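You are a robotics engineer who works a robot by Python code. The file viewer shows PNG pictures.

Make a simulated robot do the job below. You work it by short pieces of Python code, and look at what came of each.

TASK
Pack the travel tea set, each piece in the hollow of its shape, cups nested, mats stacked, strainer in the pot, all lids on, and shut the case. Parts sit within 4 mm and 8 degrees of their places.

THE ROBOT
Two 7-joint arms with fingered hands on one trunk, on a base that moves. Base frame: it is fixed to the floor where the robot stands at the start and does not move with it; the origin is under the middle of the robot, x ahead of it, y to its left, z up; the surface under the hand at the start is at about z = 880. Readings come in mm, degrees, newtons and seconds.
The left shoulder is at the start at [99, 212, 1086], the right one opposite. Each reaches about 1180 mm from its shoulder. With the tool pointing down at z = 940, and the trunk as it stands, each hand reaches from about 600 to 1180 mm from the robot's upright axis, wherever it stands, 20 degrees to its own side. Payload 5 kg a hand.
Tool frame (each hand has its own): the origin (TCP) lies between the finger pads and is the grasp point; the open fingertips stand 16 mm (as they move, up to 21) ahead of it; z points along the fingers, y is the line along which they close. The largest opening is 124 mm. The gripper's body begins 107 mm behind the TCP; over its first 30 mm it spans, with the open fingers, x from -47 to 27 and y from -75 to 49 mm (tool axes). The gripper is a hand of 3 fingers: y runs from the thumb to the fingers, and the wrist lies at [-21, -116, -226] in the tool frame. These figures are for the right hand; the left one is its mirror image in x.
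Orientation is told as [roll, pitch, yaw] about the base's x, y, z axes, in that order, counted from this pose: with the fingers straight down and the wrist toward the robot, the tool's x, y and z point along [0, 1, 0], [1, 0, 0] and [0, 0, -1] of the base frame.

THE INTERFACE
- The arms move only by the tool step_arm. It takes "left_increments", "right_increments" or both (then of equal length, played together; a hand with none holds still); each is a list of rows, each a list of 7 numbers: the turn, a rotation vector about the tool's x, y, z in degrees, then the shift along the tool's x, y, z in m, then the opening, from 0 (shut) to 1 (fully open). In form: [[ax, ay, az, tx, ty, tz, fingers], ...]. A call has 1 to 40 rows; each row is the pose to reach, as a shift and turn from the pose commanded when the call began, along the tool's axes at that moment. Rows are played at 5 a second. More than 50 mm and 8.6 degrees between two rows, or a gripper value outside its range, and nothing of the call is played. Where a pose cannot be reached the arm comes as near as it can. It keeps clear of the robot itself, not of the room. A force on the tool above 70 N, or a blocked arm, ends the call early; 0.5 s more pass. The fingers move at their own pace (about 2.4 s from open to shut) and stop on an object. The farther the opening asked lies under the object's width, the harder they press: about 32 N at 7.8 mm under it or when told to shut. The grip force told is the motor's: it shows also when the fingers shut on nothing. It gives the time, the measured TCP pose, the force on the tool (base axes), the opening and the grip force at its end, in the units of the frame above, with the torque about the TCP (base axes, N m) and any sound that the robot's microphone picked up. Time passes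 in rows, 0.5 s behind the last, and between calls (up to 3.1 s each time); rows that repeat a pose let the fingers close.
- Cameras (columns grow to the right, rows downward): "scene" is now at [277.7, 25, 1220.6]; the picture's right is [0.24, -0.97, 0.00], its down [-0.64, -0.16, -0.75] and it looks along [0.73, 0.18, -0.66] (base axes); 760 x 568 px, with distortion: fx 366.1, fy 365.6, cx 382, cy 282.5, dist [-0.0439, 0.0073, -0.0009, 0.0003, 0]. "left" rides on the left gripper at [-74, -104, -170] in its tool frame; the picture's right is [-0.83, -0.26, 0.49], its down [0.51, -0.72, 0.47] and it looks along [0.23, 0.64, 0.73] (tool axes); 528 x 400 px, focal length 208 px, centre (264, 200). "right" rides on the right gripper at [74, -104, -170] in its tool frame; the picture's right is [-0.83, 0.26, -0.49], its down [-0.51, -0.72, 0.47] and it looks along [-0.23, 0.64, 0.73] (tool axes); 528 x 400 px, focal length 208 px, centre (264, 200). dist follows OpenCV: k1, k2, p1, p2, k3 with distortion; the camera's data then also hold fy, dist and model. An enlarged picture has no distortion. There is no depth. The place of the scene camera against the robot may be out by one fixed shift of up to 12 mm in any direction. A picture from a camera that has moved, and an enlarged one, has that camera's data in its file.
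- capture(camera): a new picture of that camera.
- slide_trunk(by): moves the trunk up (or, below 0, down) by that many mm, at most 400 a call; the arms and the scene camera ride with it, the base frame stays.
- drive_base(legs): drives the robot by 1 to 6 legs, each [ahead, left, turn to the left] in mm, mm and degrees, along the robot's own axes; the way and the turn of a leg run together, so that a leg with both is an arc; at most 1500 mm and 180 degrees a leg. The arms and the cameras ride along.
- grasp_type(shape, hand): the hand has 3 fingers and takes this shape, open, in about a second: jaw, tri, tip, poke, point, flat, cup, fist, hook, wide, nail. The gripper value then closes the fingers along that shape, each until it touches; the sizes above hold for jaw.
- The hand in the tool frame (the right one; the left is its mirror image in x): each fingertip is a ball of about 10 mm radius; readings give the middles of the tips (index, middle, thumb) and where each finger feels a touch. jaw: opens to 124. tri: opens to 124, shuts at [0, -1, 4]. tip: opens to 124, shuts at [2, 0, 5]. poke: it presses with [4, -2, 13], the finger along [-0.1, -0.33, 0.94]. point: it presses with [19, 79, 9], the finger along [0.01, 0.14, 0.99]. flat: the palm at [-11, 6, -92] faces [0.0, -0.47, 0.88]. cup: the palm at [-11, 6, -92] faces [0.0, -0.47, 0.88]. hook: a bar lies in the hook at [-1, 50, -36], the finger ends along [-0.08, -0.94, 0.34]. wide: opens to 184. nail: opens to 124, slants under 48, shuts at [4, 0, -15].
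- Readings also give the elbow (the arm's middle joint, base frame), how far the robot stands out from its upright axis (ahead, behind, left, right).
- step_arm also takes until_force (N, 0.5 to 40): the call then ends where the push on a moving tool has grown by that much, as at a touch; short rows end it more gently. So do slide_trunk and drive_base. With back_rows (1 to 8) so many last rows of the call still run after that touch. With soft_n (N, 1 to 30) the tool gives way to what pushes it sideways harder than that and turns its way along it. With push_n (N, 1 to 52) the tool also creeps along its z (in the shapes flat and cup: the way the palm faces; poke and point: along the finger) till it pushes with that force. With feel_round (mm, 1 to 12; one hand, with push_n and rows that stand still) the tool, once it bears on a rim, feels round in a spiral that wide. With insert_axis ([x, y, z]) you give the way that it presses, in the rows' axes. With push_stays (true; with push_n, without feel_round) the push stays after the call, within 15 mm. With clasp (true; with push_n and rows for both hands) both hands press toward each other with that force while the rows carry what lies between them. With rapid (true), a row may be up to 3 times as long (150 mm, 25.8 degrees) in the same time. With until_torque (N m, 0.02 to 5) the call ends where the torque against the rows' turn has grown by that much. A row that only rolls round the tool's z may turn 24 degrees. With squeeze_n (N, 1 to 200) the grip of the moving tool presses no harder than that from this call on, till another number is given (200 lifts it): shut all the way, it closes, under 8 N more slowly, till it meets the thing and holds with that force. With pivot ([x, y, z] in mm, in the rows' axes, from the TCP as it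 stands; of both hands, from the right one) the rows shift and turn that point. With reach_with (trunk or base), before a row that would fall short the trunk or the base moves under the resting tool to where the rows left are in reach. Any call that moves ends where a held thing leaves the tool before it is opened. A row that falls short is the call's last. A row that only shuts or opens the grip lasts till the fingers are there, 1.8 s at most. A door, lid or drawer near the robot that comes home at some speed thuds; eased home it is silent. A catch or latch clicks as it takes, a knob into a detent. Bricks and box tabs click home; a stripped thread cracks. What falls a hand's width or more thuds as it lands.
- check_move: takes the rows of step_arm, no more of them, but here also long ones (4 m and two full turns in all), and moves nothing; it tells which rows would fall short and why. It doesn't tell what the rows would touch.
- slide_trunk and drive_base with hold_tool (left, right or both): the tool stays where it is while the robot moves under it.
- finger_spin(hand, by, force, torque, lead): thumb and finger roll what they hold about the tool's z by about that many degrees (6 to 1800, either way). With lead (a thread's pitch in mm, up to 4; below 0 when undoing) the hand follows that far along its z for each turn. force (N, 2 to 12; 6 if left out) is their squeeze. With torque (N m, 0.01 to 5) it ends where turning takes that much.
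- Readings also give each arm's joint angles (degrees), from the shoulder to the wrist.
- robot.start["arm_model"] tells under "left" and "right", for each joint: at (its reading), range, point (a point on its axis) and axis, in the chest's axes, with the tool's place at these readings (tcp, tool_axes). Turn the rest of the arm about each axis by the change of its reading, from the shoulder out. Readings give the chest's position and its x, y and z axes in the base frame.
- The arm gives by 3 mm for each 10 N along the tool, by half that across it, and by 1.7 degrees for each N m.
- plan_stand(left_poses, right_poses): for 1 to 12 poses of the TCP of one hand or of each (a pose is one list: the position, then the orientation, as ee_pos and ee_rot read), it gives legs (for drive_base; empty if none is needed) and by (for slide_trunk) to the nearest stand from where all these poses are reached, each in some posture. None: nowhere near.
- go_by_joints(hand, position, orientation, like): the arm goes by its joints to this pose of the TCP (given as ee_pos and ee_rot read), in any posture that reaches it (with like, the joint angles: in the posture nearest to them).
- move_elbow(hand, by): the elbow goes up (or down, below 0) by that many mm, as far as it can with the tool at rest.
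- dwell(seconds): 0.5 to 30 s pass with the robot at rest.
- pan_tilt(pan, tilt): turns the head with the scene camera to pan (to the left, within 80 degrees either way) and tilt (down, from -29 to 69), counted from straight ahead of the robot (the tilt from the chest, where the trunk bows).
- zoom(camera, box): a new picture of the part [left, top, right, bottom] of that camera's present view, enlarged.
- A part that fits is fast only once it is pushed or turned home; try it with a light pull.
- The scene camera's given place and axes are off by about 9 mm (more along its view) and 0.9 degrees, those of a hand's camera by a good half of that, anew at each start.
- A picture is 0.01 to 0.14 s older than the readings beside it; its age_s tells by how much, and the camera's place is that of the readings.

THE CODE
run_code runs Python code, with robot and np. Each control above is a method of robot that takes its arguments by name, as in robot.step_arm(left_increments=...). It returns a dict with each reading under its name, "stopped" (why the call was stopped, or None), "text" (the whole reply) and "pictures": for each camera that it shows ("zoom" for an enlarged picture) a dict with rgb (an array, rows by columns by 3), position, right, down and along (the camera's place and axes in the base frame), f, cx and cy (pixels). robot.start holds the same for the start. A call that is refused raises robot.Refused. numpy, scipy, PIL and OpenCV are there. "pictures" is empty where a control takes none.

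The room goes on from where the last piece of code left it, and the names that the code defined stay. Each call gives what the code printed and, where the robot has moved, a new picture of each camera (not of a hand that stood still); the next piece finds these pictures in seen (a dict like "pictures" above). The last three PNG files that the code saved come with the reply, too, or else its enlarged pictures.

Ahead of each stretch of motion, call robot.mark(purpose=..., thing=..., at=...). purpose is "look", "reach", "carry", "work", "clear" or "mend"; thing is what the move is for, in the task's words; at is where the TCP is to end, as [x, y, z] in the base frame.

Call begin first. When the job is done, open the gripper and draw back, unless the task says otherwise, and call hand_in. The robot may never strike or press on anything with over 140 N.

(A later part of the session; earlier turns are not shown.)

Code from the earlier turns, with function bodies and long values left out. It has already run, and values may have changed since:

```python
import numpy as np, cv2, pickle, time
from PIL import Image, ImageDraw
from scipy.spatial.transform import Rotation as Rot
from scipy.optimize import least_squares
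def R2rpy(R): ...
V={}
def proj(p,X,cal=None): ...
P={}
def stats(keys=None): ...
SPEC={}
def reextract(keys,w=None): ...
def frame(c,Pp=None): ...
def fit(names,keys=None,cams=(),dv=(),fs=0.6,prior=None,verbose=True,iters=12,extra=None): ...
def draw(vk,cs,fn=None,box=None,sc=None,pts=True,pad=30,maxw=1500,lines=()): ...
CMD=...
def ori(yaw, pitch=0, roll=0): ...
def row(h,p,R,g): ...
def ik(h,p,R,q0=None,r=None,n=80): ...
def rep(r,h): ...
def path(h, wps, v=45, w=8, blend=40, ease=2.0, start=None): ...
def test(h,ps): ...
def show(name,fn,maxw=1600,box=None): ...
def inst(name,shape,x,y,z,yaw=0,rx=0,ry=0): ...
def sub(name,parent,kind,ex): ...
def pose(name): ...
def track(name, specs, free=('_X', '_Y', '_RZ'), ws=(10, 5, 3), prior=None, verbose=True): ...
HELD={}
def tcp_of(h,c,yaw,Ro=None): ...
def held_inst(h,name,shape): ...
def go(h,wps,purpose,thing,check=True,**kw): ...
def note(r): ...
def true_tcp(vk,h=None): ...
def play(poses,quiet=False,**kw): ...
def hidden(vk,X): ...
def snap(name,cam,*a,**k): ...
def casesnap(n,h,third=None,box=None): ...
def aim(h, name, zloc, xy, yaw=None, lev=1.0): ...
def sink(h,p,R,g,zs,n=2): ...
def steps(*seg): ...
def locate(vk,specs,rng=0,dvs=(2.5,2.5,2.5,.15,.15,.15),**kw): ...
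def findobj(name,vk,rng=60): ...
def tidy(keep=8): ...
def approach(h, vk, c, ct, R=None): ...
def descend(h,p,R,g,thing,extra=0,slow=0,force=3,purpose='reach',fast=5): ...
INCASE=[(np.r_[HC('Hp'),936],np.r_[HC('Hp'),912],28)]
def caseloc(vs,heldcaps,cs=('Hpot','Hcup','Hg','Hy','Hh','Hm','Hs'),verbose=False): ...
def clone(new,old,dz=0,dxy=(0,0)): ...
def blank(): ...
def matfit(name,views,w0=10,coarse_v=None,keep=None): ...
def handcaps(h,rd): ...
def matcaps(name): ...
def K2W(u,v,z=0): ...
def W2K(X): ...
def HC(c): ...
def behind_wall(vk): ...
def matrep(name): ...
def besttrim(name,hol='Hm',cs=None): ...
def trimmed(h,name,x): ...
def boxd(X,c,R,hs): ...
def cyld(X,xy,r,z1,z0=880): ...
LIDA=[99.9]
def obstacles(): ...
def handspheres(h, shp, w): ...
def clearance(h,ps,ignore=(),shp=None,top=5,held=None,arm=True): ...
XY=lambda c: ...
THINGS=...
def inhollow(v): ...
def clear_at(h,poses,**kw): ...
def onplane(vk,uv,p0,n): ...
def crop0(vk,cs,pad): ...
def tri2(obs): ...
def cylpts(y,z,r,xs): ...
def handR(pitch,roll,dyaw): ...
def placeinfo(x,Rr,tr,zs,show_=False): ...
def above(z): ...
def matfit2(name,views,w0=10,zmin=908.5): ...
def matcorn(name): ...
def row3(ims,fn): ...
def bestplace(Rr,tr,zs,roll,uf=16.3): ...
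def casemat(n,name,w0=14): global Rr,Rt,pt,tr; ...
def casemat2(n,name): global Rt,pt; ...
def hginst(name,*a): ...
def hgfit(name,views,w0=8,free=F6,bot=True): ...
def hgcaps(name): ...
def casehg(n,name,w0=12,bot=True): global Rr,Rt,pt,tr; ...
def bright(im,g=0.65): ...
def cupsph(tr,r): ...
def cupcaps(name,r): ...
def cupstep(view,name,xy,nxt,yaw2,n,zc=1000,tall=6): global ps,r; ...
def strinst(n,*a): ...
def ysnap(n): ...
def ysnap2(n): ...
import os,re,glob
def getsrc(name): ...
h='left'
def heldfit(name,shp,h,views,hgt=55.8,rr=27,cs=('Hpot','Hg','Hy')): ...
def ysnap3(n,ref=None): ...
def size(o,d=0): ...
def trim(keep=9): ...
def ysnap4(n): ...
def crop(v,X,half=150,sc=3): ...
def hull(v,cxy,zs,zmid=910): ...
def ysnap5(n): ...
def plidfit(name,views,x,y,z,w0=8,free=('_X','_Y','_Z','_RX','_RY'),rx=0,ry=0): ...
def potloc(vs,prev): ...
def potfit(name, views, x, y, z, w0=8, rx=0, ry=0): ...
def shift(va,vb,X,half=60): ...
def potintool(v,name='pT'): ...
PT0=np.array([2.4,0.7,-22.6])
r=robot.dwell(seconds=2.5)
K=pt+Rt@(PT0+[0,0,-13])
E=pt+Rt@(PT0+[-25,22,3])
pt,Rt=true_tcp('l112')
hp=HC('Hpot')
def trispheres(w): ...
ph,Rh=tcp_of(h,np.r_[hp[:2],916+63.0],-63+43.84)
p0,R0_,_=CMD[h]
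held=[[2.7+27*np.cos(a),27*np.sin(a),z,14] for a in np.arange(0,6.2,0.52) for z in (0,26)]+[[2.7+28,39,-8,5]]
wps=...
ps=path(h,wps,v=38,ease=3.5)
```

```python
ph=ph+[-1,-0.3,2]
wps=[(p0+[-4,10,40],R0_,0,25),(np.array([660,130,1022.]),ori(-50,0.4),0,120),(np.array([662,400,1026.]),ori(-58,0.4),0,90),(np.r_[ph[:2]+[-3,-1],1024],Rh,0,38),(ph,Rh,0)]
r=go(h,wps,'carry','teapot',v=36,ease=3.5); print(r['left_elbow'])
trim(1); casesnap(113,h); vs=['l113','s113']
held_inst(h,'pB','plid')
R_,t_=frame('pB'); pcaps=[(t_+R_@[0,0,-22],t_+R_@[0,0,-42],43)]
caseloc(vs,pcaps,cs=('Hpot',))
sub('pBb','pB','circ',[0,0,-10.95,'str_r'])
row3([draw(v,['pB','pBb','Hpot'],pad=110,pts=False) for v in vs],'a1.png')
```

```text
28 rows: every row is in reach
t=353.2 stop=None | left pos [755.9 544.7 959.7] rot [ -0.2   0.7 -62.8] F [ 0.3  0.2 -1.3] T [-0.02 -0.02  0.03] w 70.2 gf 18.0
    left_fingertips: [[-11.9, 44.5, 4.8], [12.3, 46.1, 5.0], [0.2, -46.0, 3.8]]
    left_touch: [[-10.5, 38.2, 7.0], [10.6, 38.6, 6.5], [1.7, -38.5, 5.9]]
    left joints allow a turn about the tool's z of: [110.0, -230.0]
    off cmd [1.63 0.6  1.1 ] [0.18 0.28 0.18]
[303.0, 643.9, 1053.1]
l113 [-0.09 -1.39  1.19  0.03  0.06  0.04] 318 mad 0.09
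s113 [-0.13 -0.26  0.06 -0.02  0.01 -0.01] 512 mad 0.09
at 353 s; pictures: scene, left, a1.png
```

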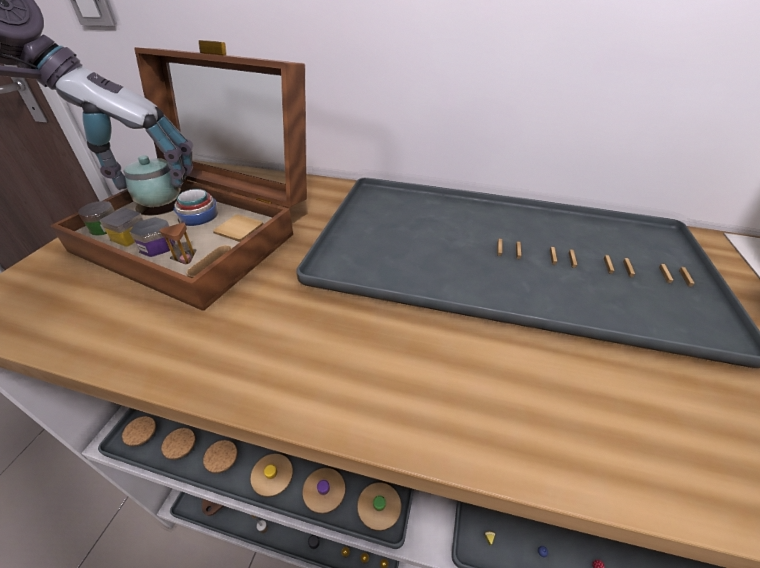

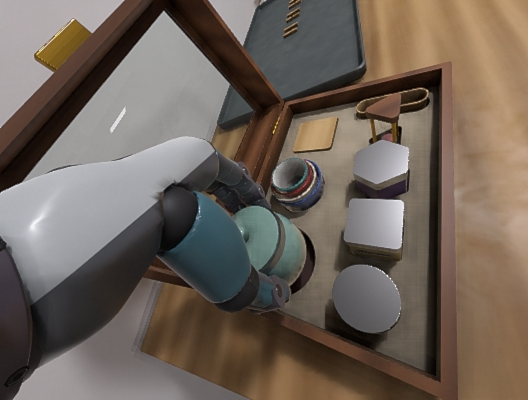

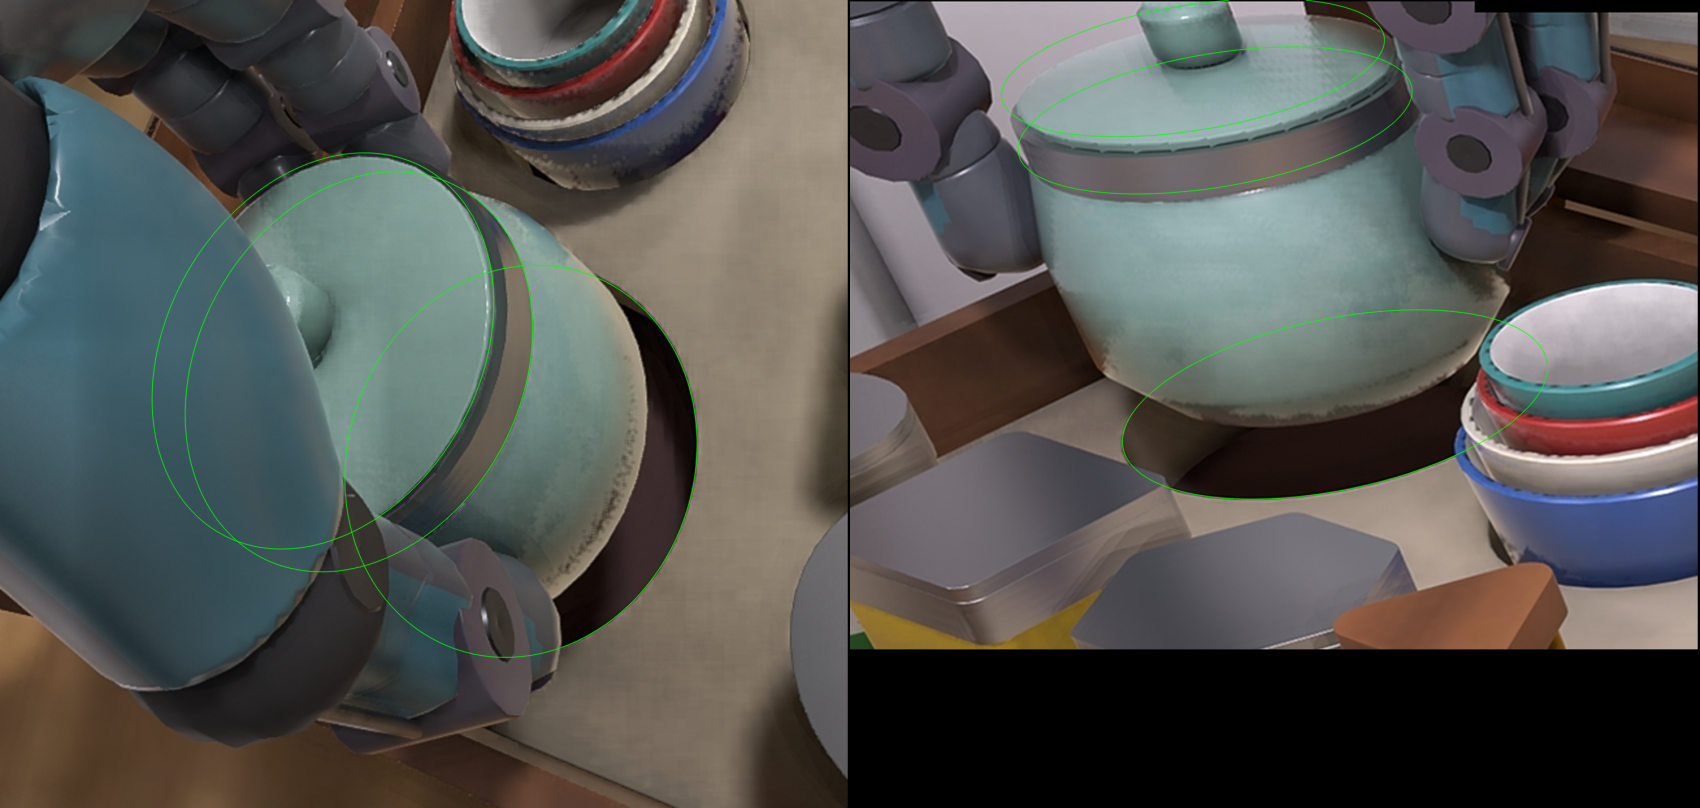

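```python
def potfit(name,views,x,y,z,w0=8,rx=0,ry=0,belly=True):
    inst(name,'plid',x,y,z,0,rx,ry); sub(name+'b',name,'circ',[0,0,-10.95,'str_r']); sub(name+'e',name,'circ',[0,0,-1.6,'plid_r']); sub(name+'c',name,'circ',[0,0,'bel_z','bel_r'])
    sp={**{(v,name):dict(thr=2,side='far') for v in views},**{(v,name+'b'):dict(thr=2,side='near') for v in views}}
    track(name,sp,free=('_X','_Y','_Z'),ws=(w0,5,3),verbose=False)
    if belly: sp.update({(v,name+'c'):dict(thr=2,side='near') for v in views})
    track(name,sp,free=('_X','_Y','_Z','_RX','_RY'),ws=(4,3,2))
# calibrate the belly edge on the tray views
P['bel_z']=-51.7; P['bel_r']=39.8
inst('p0','plid',729.1,-221.1,949.2); sub('p0c','p0','circ',[0,0,'bel_z','bel_r'])
for v in ('l94','s94','l97'): print(v,'rgb' in V[v])
sp={(v,'p0c'):dict(thr=2,side='near') for v in ('l94','s94','l97')}; SPEC.update(sp)
for w in (5,3): reextract(sp,w); fit(['bel_z','bel_r'],sp,verbose=False)
print(P['bel_z'],P['bel_r']); stats(sp)
potfit('pB',vs,*(pose('pB')[:3]+[1,0,-2]),w0=10)
Ro,to=frame('pB'); print('belly centre',to+Ro@[0,0,-50],hp)
pt,Rt=true_tcp('l113'); print(pt,R2rpy(Rt),Rt.T@(to-pt))
row3([draw(v,['pB','pBb','pBc','Hpot'],pad=40,pts=True) for v in vs],'a1.png')
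```

```text
l94 True
s94 True
l97 True
-52.582497159368195 39.67593825290426
('l94', 'p0c') 60 med 0.27 mad 0.37 | ('s94', 'p0c') 71 med -0.64 mad 1.75 | ('l97', 'p0c') 68 med -0.42 mad 0.68 | 
pB [759.77 545.11 979.29  -0.48   0.82   0.  ] sd {'_X': 0.05, '_Y': 0.05, '_Z': 0.06, '_RX': 0.12, '_RY': 0.08} ('l113', 'pB') 30 med 0.07 mad 0.25 | ('s113', 'pB') 36 med -1.03 mad 1.25 | ('l113', 'pBb') 40 med 0.16 mad 0.18 | ('s113', 'pBb') 59 med -0.12 mad 0.47 | ('l113', 'pBc') 44 med -0.04 mad 0.43 | ('s113', 'pBc') 49 med -1.27 mad 1.28 | 
belly centre [759.06 544.69 929.29] [757.76 545.48]
[755.97 543.49 958.81] [ -0.15   0.58 -62.93] [  4.06   0.08 -20.49]
at 353 s; pictures: a1.png
```

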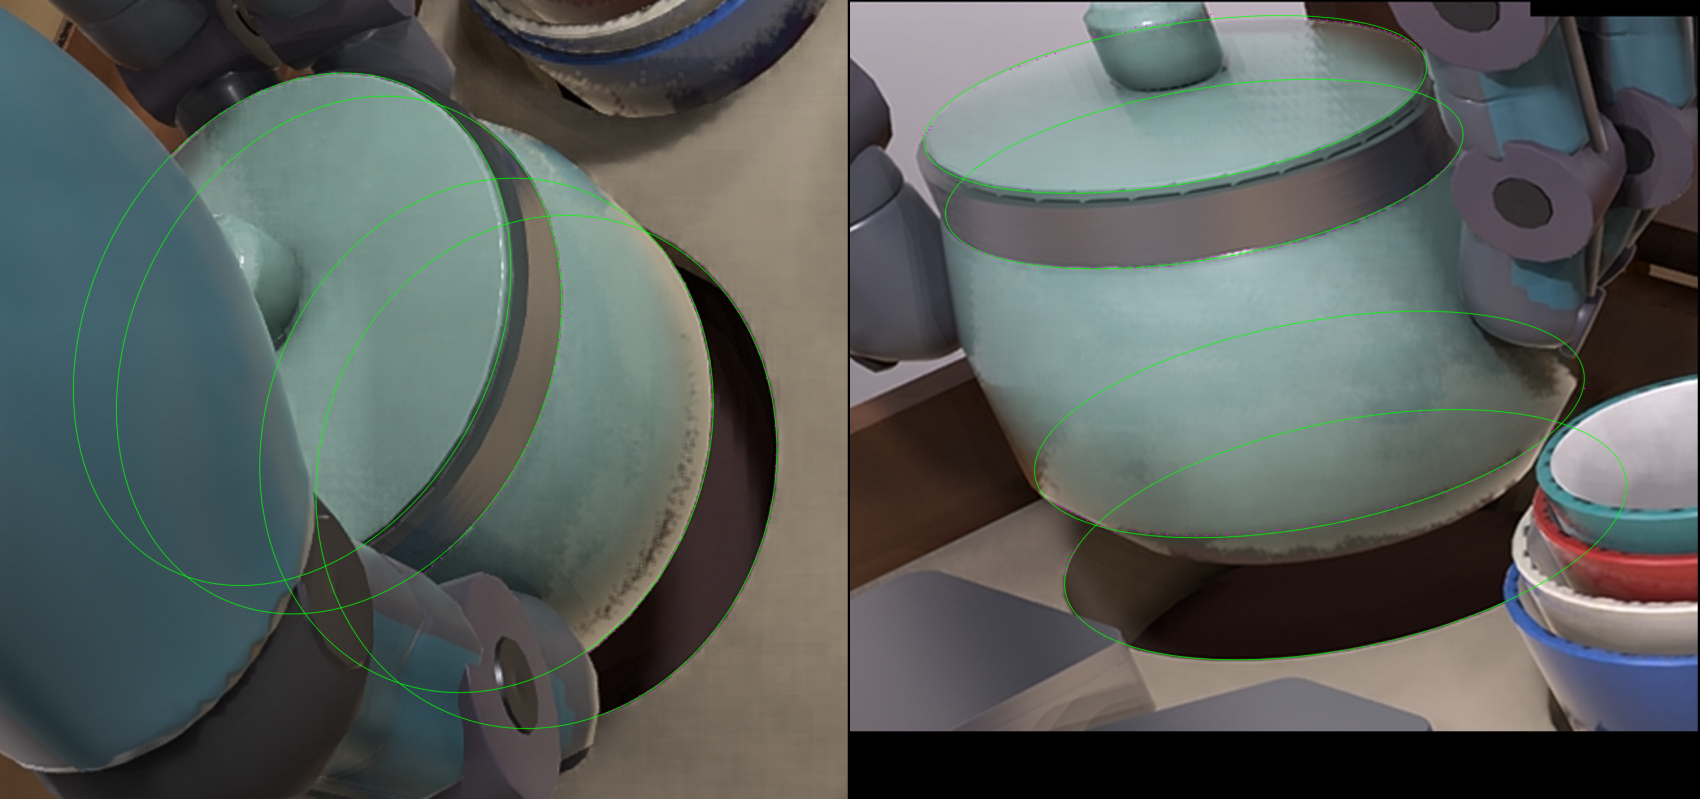

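```python
print(potintool('l113'))
p,R,zb=aim(h,'pB',-50,hp[:2],None,lev=.6); print(p,R2rpy(R),zb)
d=pose('pB')[2]-(888.1+63.05)
zs=steps((3,1.5),(d-14,3),(d-3,2),(d+3,1.0))
robot.mark(purpose='carry',thing='teapot',at=[float(p[0]),float(p[1]),float(p[2]-d)])
r=play({h:sink(h,p,R,0,zs)},until_force=3.5)
print(p[2]-CMD[h][0][2],d)
trim(1); casesnap(114,h); vs=['l114','s114']
held_inst(h,'pC','plid')
R_,t_=frame('pC'); pcaps=[(t_+R_@[0,0,-22],t_+R_@[0,0,-42],43)]
for v in vs: V[v]['dv']=V[v[0]+'113']['dv'].copy()*(v[0]=='s')
for v in vs:
    c0=V[v]['caps']; V[v]['caps']=c0+pcaps+INCASE; locate(v,{'Cin':{}},ws=(8,4,3),verbose=False,dvs=(.6,.6,.6,.1,.1,.1) if v[0]=='s' else (2,2,2,.1,.1,.1)); V[v]['caps']=c0; print(V[v]['dv'])
potfit('pC',vs,*hp[:2],pose('pC')[2]-2,w0=10,belly=False); print(W2K(pose('pC')[:3]))
row3([draw(v,['pC','pCb','Hpot'],pad=110,pts=False) for v in vs],'a1.png')
```

```text
[  1.98  -3.31 -27.52]
[752.71 544.74 958.56] [  0.54   0.44 -62.97] 929.2923885552163
t=357.5 stop=stopped in row 18 (left hand): the force on the tool changed by as much as was asked; the commanded pose now lies on the row's line, as far along as the tool got | left pos [753.8 545.8 931.4] rot [  0.4   0.5 -62.9] F [-0.2 -0.3 -0.6] T [-0.01 -0.04  0.  ] w 70.1 gf 18.1
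    left_fingertips: [[-11.9, 44.5, 4.8], [12.3, 46.1, 5.0], [1.0, -46.8, 4.0]]
    left_touch: [[-10.4, 37.9, 7.5], [12.4, 38.7, 6.6], [2.7, -38.0, 6.6]]
    left joints allow a turn about the tool's z of: [110.0, -230.0]
    stopped in row 18 (left hand): the force on the tool changed by as much as was asked; the commanded pose now lies on the row's line, as far along as the tool got
    off cmd [1.09 1.06 0.  ] [-0.01  0.15  0.07]
27.156641209241116 28.135595966282835
[-0.48 -1.33 -0.01  0.01 -0.01 -0.  ]
[-0.   -0.14  0.16 -0.01 -0.   -0.  ]
pC [757.19 546.21 950.82  -0.18  -0.35   0.  ] sd {'_X': 0.05, '_Y': 0.05, '_Z': 0.05, '_RX': 0.12, '_RY': 0.11} ('l114', 'pC') 30 med 0.02 mad 0.28 | ('s114', 'pC') 40 med -0.05 mad 0.33 | ('l114', 'pCb') 40 med 0.10 mad 0.19 | ('s114', 'pCb') 59 med -0.02 mad 0.46 | 
[ 45.37  94.53 950.82]
at 357 s; pictures: scene, left, a1.png
```

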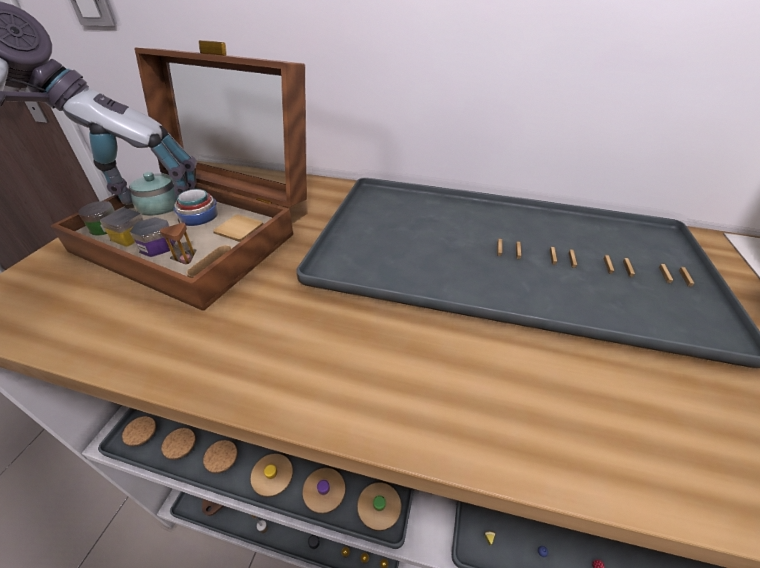

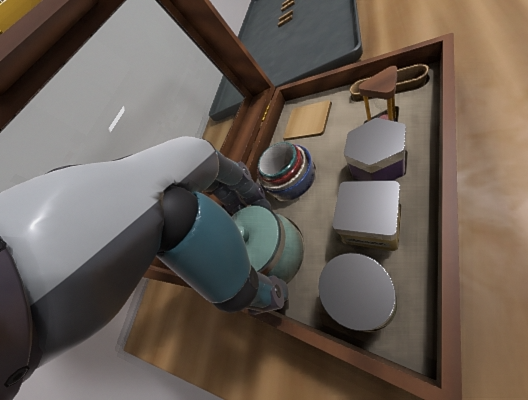

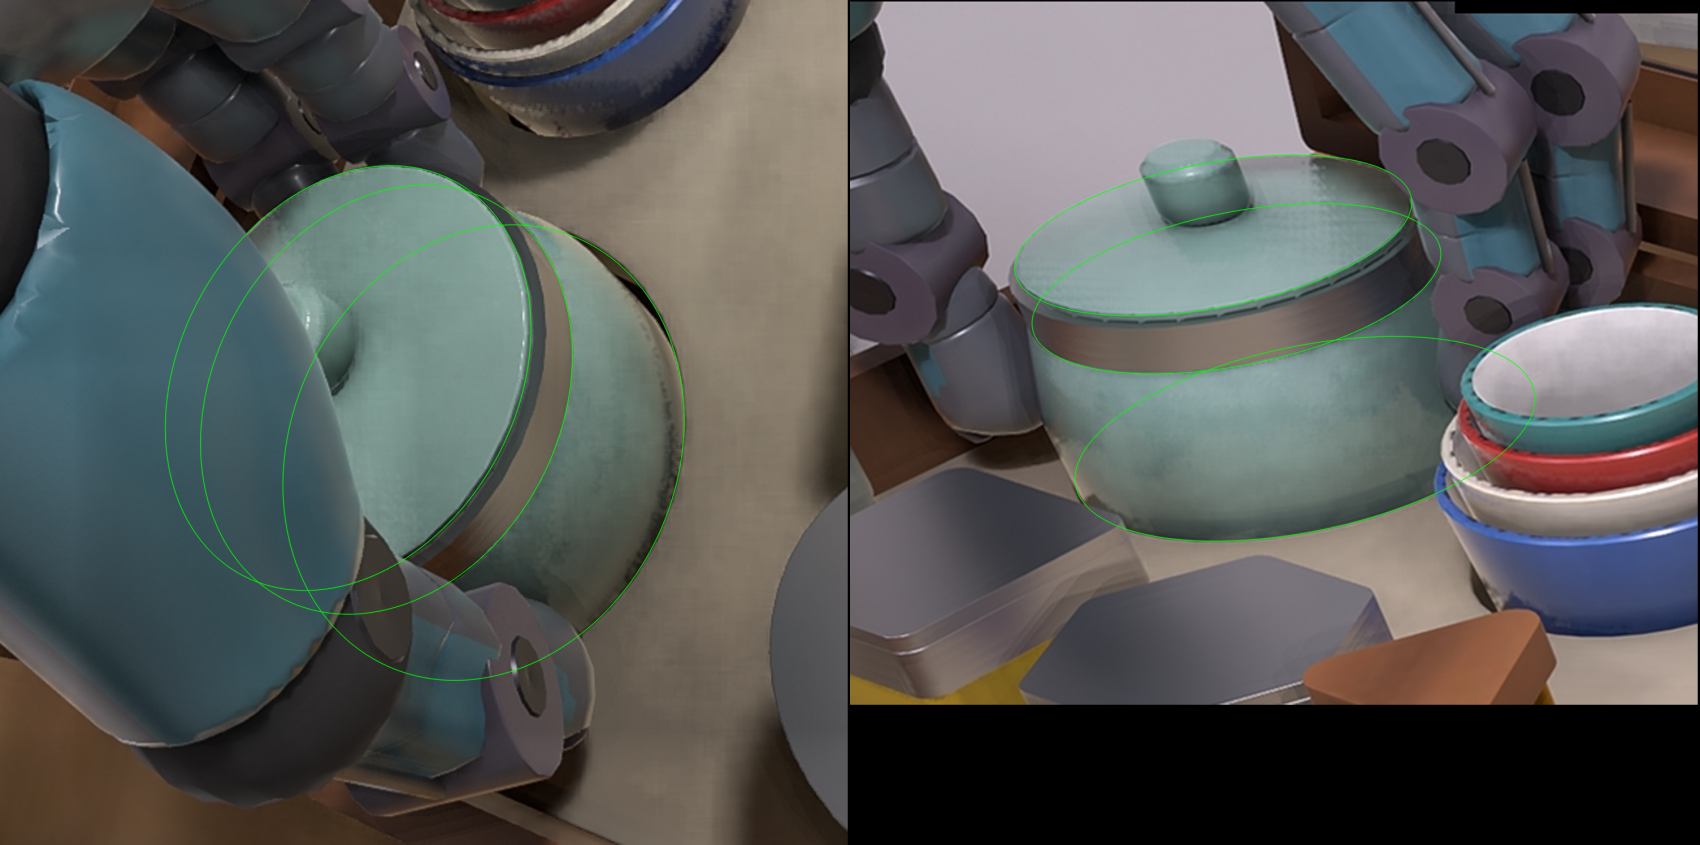

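```python
THINGS['pot']=(hp[:2],40.5,951); THINGS['knob']=(hp[:2],8,966.5)
trim(1); snap('s115','scene',[120,20,320,130],6)
def lidpt(a,dd,v,n):
    a=np.radians(a); return K2W(105.7-dd*np.cos(a)+n*np.sin(a),v,931+dd*np.sin(a)+n*np.cos(a))
def boxlines(v,a,d0,d1,v0,v1,n0,n1,im):
    C={(i,j,k):proj(V[v],lidpt(a,(d0,d1)[i],(v0,v1)[j],(n0,n1)[k])[None])[0] for i in(0,1) for j in(0,1) for k in(0,1)}
    for c in C:
        for ax in range(3):
            if c[ax]==0:
                e=list(c); e[ax]=1; cv2.line(im,tuple((C[c]*16).astype(int)),tuple((C[tuple(e)]*16).astype(int)),(0,255,0),1,cv2.LINE_AA,4)
im=V['s115']['rgb'].copy(); boxlines('s115',99.9,210,234,-25,25,6,18,im); boxlines('s115',99.9,0,211,-155,155,0,47,im); Image.fromarray(im).save('a1.png')
def Rtab(e,yw=0): return ori(P['K_RZ']-90+yw)@Rot.from_rotvec([0,90-e,0],degrees=True).as_matrix()
p0,R0_,_=CMD[h]
for e0,e1 in ((70,30),(55,35),(45,45),(80,50)):
    ps=[(p0+[0,0,80],R0_,.6),(lidpt(99.9,222,0,12)-Rtab(e0)@[0,0,60],Rtab(e0),.6)]+[(lidpt(99.9*(1-f),222,0,12),Rtab(e0+(e1-e0)*f),.6) for f in np.linspace(0,1,9)]
    res=robot.check_move(left_increments=[row(h,*a) for a in ps]); print(e0,e1,res['text'][:600])
```

```text
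70 30 every row is in reach
left fingertips at the last pose, as now bent (base frame): [[571.0, 443.0, 929.0], [582.0, 438.0, 950.0], [594.0, 530.0, 940.0]]
55 35 every row is in reach
left fingertips at the last pose, as now bent (base frame): [[569.0, 443.0, 929.0], [583.0, 438.0, 949.0], [594.0, 530.0, 940.0]]
45 45 every row is in reach
left fingertips at the last pose, as now bent (base frame): [[567.0, 443.0, 930.0], [584.0, 438.0, 947.0], [593.0, 530.0, 939.0]]
80 50 every row is in reach
left fingertips at the last pose, as now bent (base frame): [[566.0, 443.0, 930.0], [585.0, 438.0, 946.0], [593.0, 530.0, 939.0]]
at 357 s; pictures: scene, a1.png
```

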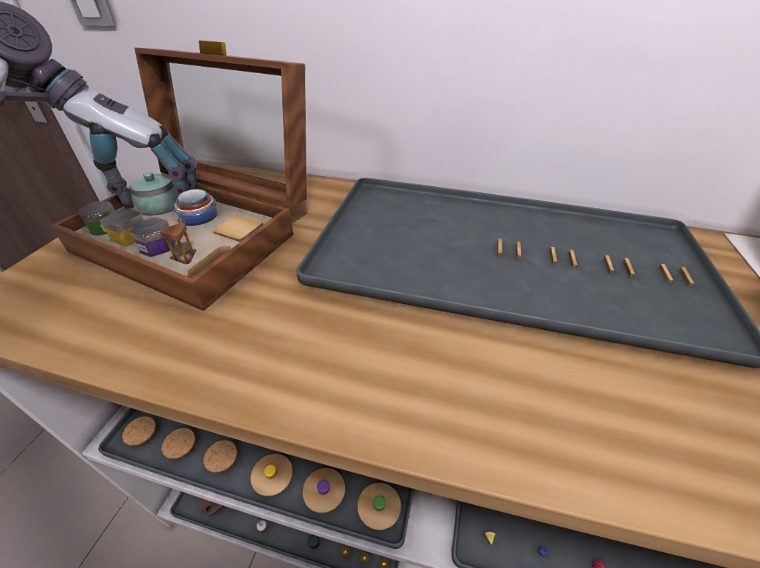

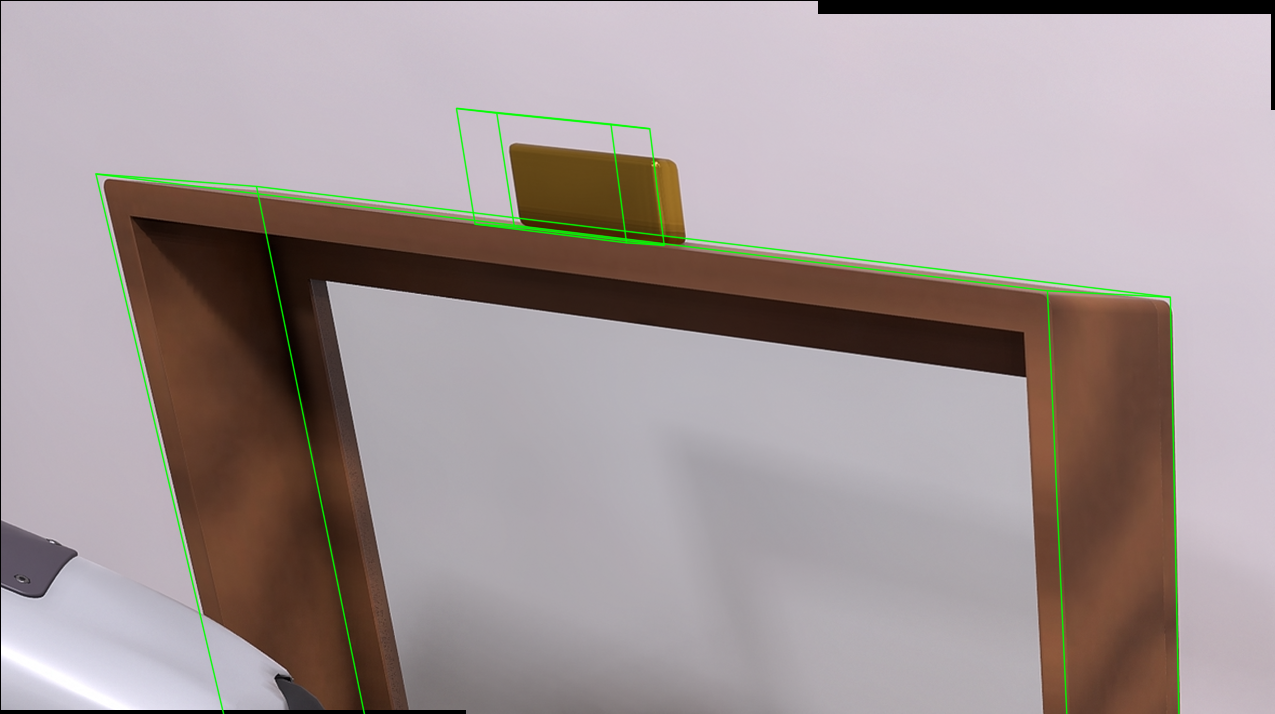

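```python
def ft(x):
    d1,hw,n0,n1=x
    return np.r_[proj(V['s115'],lidpt(99.9,d1,hw,n0)[None])[0]-[508.5,142],proj(V['s115'],lidpt(99.9,d1,-hw,n0)[None])[0]-[654,157.5],proj(V['s115'],lidpt(99.9,d1,-hw,n1)[None])[0]-[677,159]]
s=least_squares(ft,[228,22,18,26]); print(s.x,s.fun.round(1))
TAB=s.x
for k in (os.listdir('pics')[-5:]): print(k)
print(sorted(os.listdir('pics'))[-12:])
```

```text
[228.16  23.93  19.43  26.79] [ 0.  -0.4  0.  -0.3 -0.1  0.6]
1631_zoom.json
2194_zoom.png
2812_left.json
564_zoom.json
123_zoom.png
['994_zoom.json', '994_zoom.png', '995_zoom.json', '995_zoom.png', '996_zoom.json', '996_zoom.png', '997_zoom.json', '997_zoom.png', '998_zoom.json', '998_zoom.png', '999_zoom.json', '999_zoom.png']
at 357 s; pictures: none, as the robot has not moved
```

```python
src_obs=getsrc('obstacles').replace("K2W(*(hg+d*222+n*12)),Rl,[12,25,6]","K2W(*(hg+d*219+n*23.1)),Rl,[9.2,24,3.8]"); exec(src_obs); print(LIDA)
def tabpose(a,e,dd=226.8,n=22.6,v=0.0):
    R=Rtab(e); return lidpt(a,dd-4.2,v,n)-R@[-0.6,-0.6,4.2],R
p0,R0_,_=CMD[h]; g=80/124
for e0,e1 in ((85,25),(80,28),(75,30)):
    pg,Rg=tabpose(99.9,e0)
    ps=[(p0+[0,0,80],R0_,.6),(pg-Rg@[0,0,45],Rg,.6)]+[(*tabpose(99.9*(1-f),e0+(e1-e0)*f),.6) for f in np.linspace(0,1,12)]
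    res=robot.check_move(left_increments=[row(h,*a) for a in ps]); print(e0,e1,res['text'][:300])
    q=None
    for a in ps[1::3]:
        q,er,an,pts=ik(h,a[0],a[1],q,n=40); print('   ',a[0].round(),np.round(q),round(float(er),1),pts[3].round(),pts[5].round())
print([ (j['range']) for j in robot.start['arm_model']['left']['joints']] if 'joints' in robot.start['arm_model']['left'] else robot.start['arm_model']['left'].keys())
```

```text
[99.9]
85 25 every row is in reach
left fingertips at the last pose, as now bent (base frame): [[567.0, 443.0, 941.0], [577.0, 439.0, 964.0], [590.0, 530.0, 954.0]]
    [ 854.  430. 1195.] [ 148.   35.  -89.   29.  127. -115.  -93.] 0.0 [ 477.  458. 1252.] [ 878.  543. 1422.]
    [ 788.  443. 1159.] [ 140.   57.  -74.   66.  124. -101.  -84.] 0.0 [ 379.  591. 1174.] [ 770.  565. 1381.]
    [ 687.  463. 1129.] [126.  78. -61.  93. 126. -85. -88.] 0.0 [ 232.  671. 1112.] [ 610.  597. 1331.]
    [ 611.  478. 1056.] [ 121.   99.  -69.  112.  138.  -61. -111.] 0.0 [  58.  689. 1110.] [ 482.  622. 1221.]
    [576. 485. 956.] [ 145.  111. -106.  119.  143.  -48. -138.] 0.0 [ -34.  669. 1038.] [ 407.  637. 1071.]
80 28 every row is in reach
left fingertips at the last pose, as now bent (base frame): [[567.0, 443.0, 942.0], [578.0, 438.0, 964.0], [590.0, 530.0, 954.0]]
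    [ 849.  431. 1195.] [ 144.   41.  -76.   40.  120. -111.  -89.] 0.0 [ 460.  497. 1225.] [ 854.  548. 1421.]
    [ 788.  443. 1159.] [137.  58. -69.  69. 122. -99. -84.] 0.0 [ 372.  599. 1159.] [ 756.  567. 1378.]
    [ 687.  463. 1129.] [123.  78. -58.  94. 126. -84. -88.] 0.0 [ 228.  672. 1107.] [ 605.  598. 1329.]
    [ 611.  478. 1056.] [ 118.   99.  -67.  111.  138.  -62. -110.] 0.0 [  60.  689. 1113.] [ 484.  622. 1223.]
    [576. 485. 956.] [ 141.  110. -103.  119.  142.  -49. -135.] 0.0 [ -27.  672. 1052.] [ 413.  636. 1081.]
75 30 every row is in reach
left fingertips at the last pose, as now bent (base frame): [[567.0, 443.0, 942.0], [578.0, 438.0, 963.0], [590.0, 530.0, 954.0]]
    [ 845.  432. 1194.] [ 141.   45.  -69.   48.  117. -108.  -88.] 0.0 [ 445.  524. 1202.] [ 831.  553. 1417.]
    [ 787.  443. 1159.] [133.  59. -64.  71. 120. -97. -85.] 0.0 [ 364.  607. 1145.] [ 742.  570. 1374.]
    [ 687.  463. 1129.] [120.  79. -55.  95. 126. -83. -89.] 0.0 [ 223.  674. 1103.] [ 599.  599. 1325.]
    [ 611.  478. 1056.] [ 116.   99.  -65.  111.  138.  -62. -110.] 0.0 [  60.  689. 1116.] [ 484.  622. 1224.]
    [576. 485. 956.] [ 139.  109. -100.  119.  142.  -50. -133.] 0.0 [ -23.  674. 1060.] [ 418.  635. 1087.]
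dict_keys(['at', 'range', 'point', 'axis', 'slides', 'tcp', 'tool_axes'])
at 357 s; pictures: scene
```

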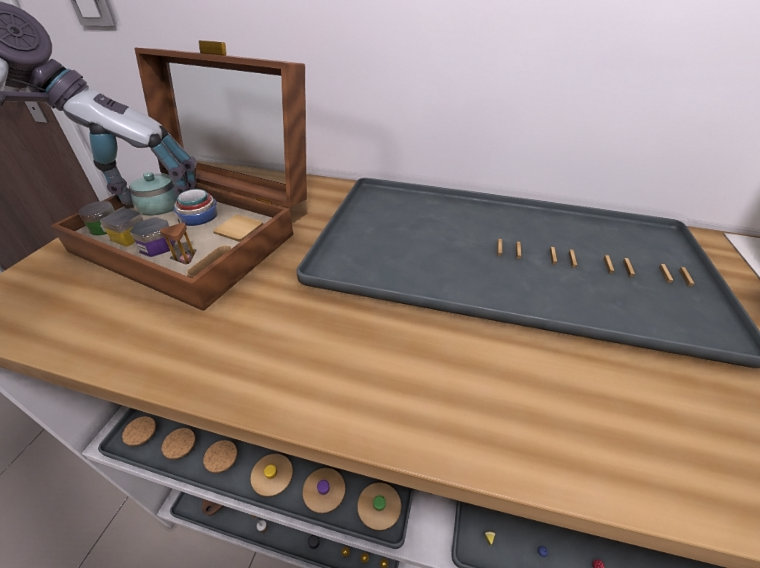

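```python
print(robot.start['arm_model']['left']['range'])
import json
best=[]
T=np.array([[993,450,1450.],[993,250,1450.],[993,0,1450.],[993,650,1450.],[993,450,1550.]])
for fn in glob.glob('pics/*_left.json')+glob.glob('pics/*_right.json')+glob.glob('pics/*_scene.json'):
    try: j=json.load(open(fn))
    except Exception: continue
    if 'position' not in j: continue
    Y=(T-np.array(j['position']))@np.c_[j['right'],j['down'],j['along']]
    W,H=(760,568) if 'scene' in fn else (528,400)
    u=j['f']*Y[:,0]/Y[:,2]+j['cx']; v=j['f']*Y[:,1]/Y[:,2]+j['cy']
    ok=(Y[:,2]>0)&(u>0)&(u<W)&(v>0)&(v<H)
    if ok.any(): best.append((ok.sum(),fn,ok))
print(len(glob.glob('pics/*_left.json')),sorted(best,key=lambda a:-a[0])[:6])
row3([np.array(Image.open(f).convert('RGB')) for f in ('l0.png','s0.png','r0.png')],'a1.png')
```

```text
[[-66.0, 170.0], [-23.0, 147.0], [-147.0, 147.0], [2.0, 144.0], [-164.0, 164.0], [-115.0, 115.0], [-172.0, 172.0]]
135 []
at 357 s; pictures: a1.png
```

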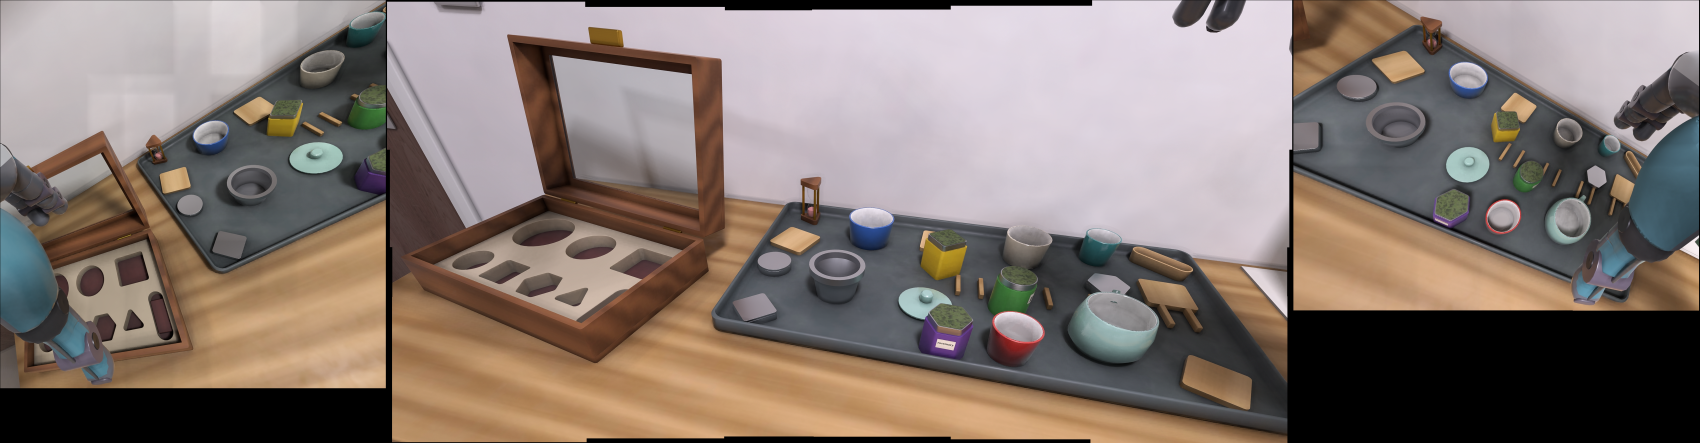

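```python
robot.mark(purpose='look',thing='case lid',at=[float(a) for a in CMD[h][0]])
r=robot.pan_tilt(pan=33,tilt=10); note(r); rep(r,h)
```

```text
t=358.9 stop=None | left pos [754.2 545.9 931.4] rot [  0.4   0.4 -62.9] F [0.3 0.8 0.7] T [ 0.   -0.05  0.  ] w 70.3 gf 18.3
    left_fingertips: [[-11.9, 44.5, 4.8], [12.0, 46.0, 5.3], [-0.1, -46.0, 4.3]]
    left_touch: [[-10.5, 37.4, 6.8], [11.1, 40.5, 6.6], [2.1, -39.3, 6.3]]
at 359 s; pictures: scene
```

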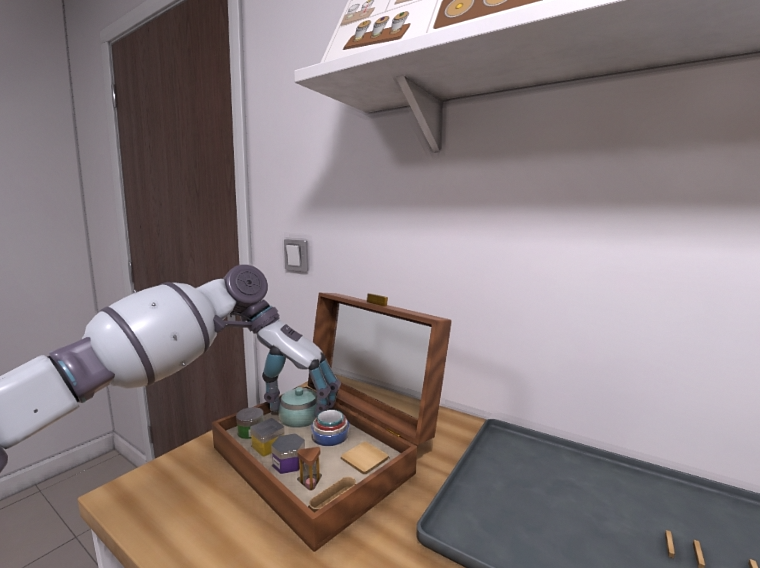

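```python
trim(1); snap('s116','scene',[270,0,600,180],4); snap('s117','scene',[190,270,470,560],5)
show('s116','a1.png'); print(V['s116']['rgb'].shape)
for v in ('s117',):
    c0=V[v]['caps']; V[v]['caps']=c0+pcaps+INCASE; locate(v,{'Cin':{}},ws=(20,10,5,3),verbose=False,dvs=(3,3,3,.5,.5,.5)); V[v]['caps']=c0; print(V[v]['dv'])
im=draw('s117',['Cin','Hpot','Hg','Hy','Hp'],pad=400,pts=True); row3([im],'a2.png')
```

```text
a1.png scale 1
(759, 1381, 3)
[ 0.12  0.91 -1.34 -0.01 -0.03  0.03]
at 359 s; pictures: a1.png, a2.png
```

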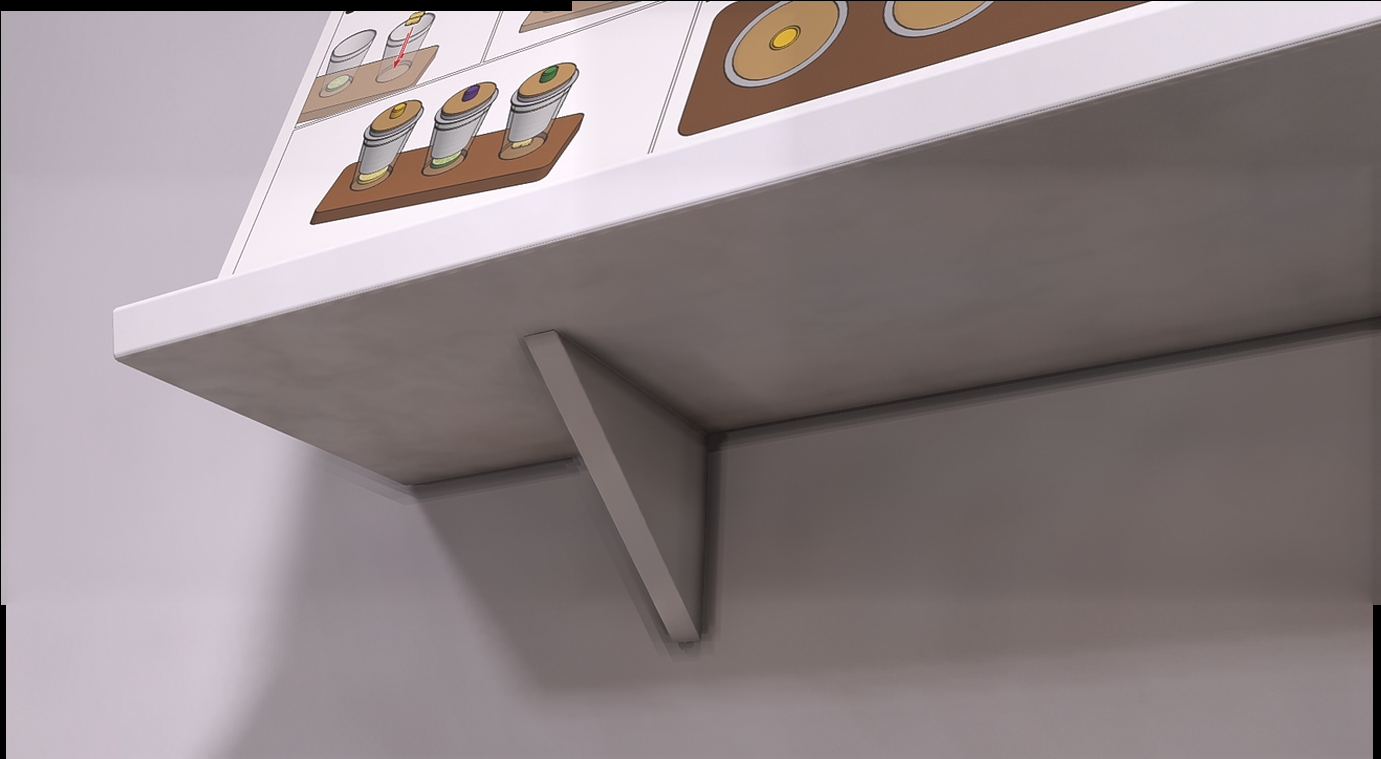

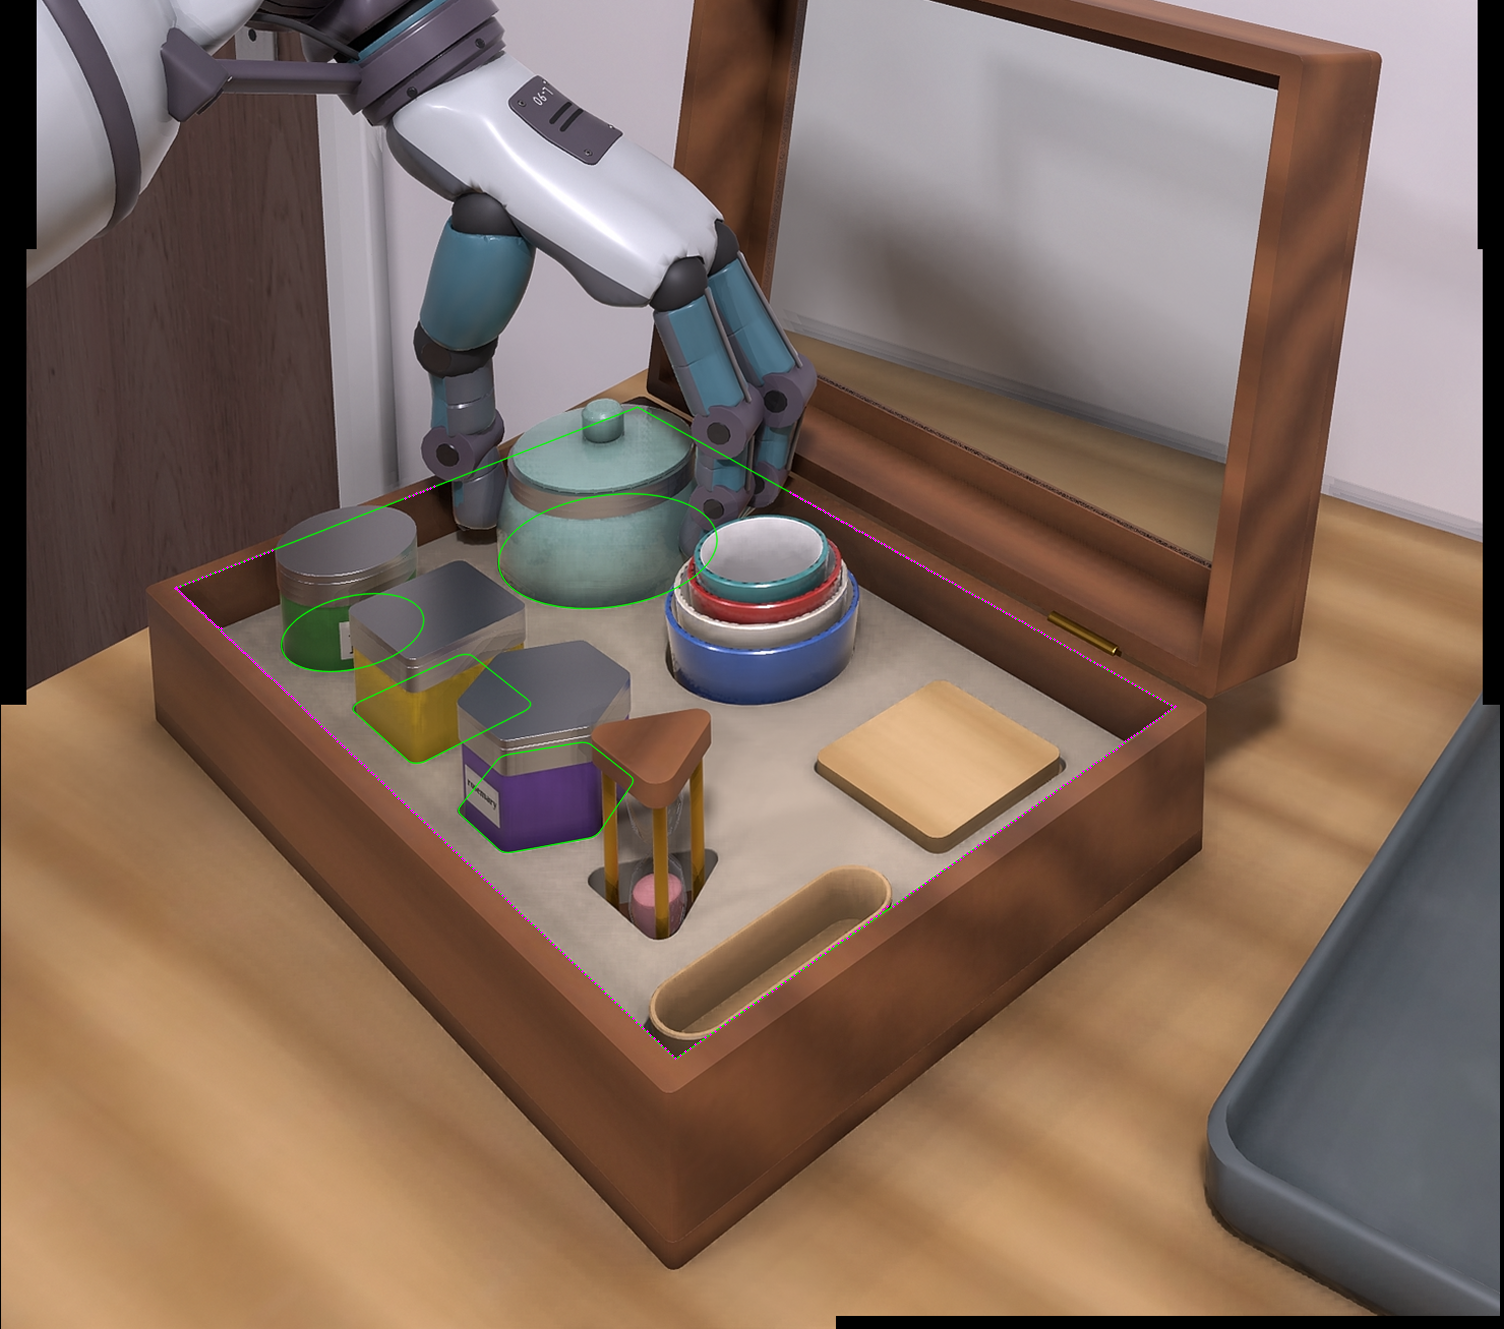

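```python
wallx=onplane('s117',(1420,512),[0,0,880],[0,0,1]); print('wall foot',wallx,onplane('s117',(1340,495),[0,0,880],[0,0,1]))
for X in (993,1005):
    a=onplane('s116',(412,485),[X,0,0],[1,0,0]); b=onplane('s116',(708,432),[X,0,0],[1,0,0]); c=onplane('s116',(690,642),[X,0,0],[1,0,0]); e=onplane('s116',(1380,317),[X,0,0],[1,0,0])
    f=onplane('s116',(115,358),[0,0,a[2]],[0,0,1]); t=onplane('s116',(540,332),[0,0,a[2]],[0,0,1])
    print(X,a,b,e,c,f,t)
```

```text
wall foot [1210.62  369.29  880.  ] [1207.74  415.32  880.  ]
993 [ 993.    546.83 1531.73] [ 993.    370.85 1532.77] [ 993.     89.14 1532.48] [ 993.   376.3 1434.8] [ 772.37  550.33 1531.73] [ 839.25  378.66 1531.73]
1005 [1005.    555.07 1535.63] [1005.    376.13 1536.69] [1005.     89.69 1536.4 ] [1005.    381.67 1437.07] [ 780.66  558.63 1535.63] [ 848.67  384.07 1535.63]
at 359 s; pictures: none, as the robot has not moved
```

```python
src_obs2=src_obs.replace("    for nm,(xy,rr,z1) in THINGS","    O['shelf']=lambda X:boxd(X,np.array([885,0,1545.]),np.eye(3),[115,555,15]); O['bracket']=lambda X:boxd(X,np.array([920,378,1485.]),np.eye(3),[80,10,50])\n    for nm,(xy,rr,z1) in THINGS"); exec(src_obs2)
p0,R0_,_=CMD[h]; g=80/124
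robot.mark(purpose='clear',thing='teapot',at=[float(a) for a in p0+[0,0,70]])
r=play({h:[(p0+[0.3,0,0.3],R0_,g)]*2})
pg,Rg=tabpose(99.9,72); pp=pg-Rg@[0,0,38]; print(pg,pp)
p1=CMD[h][0]
pre=[(p1+[0,0,2],R0_,g),(p1+[-0.3,0,7],R0_,g),(p1+[-0.6,0,16],R0_,g)]
wps=[(p1+[-2,0,66],R0_,g,18),(np.array([752,505,1120.]),Rtab(80,18),g,70),(pp+[-38,10,6],Rtab(73,2),g,25),(pp,Rg,g)]
ps=pre+path(h,wps,start=pre[-1],ease=2); print(len(ps)); c=clearance(h,ps,top=10); clear_at(h,ps[5:],top=6); test(h,ps)
```

```text
t=360.1 stop=None | left pos [754.  545.8 931.5] rot [  0.4   0.5 -62.9] F [ 0.  -0.6 -0.2] T [ 0.01  0.01 -0.02] w 81.5 gf 0.1
    left_fingertips: [[-12.9, 49.6, 4.5], [12.5, 50.4, 5.2], [0.5, -51.0, 3.4]]
    left joints allow a turn about the tool's z of: [110.0, -230.0]
    off cmd [ 0.99  1.06 -0.2 ] [-0.01  0.15  0.07]
[ 856.49  429.49 1150.58] [ 844.97  431.78 1186.72]
13
clear: pot -1 r4 (16, 50, 5) | cups -0 r2 (-15, 55, -11) | wallB 1 r1 (16, 59, -7) | wallL 5 r1 (0, -50, 3) | caselid 5 r1 (16, 67, -38) | foam 8 r1 (-9, 53, 14) | gtin 22 r1 (-8, -56, -21) | tab 31 r13 (0, -50, 3) | knob 32 r5 (16, 50, 5) | table 33 r1 (-9, 53, 14)
clear: caselid 25 r1 (16, 59, -7) | tab 31 r8 (0, -50, 3) | knob 56 r1 (0, -50, 3) | shelf 58 r7 (21, -116, -226) | pot 59 r1 (0, -55, 14) | cups 62 r1 (-9, 53, 14)
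13 rows: every row is in reach
at 360 s; pictures: scene, left
```

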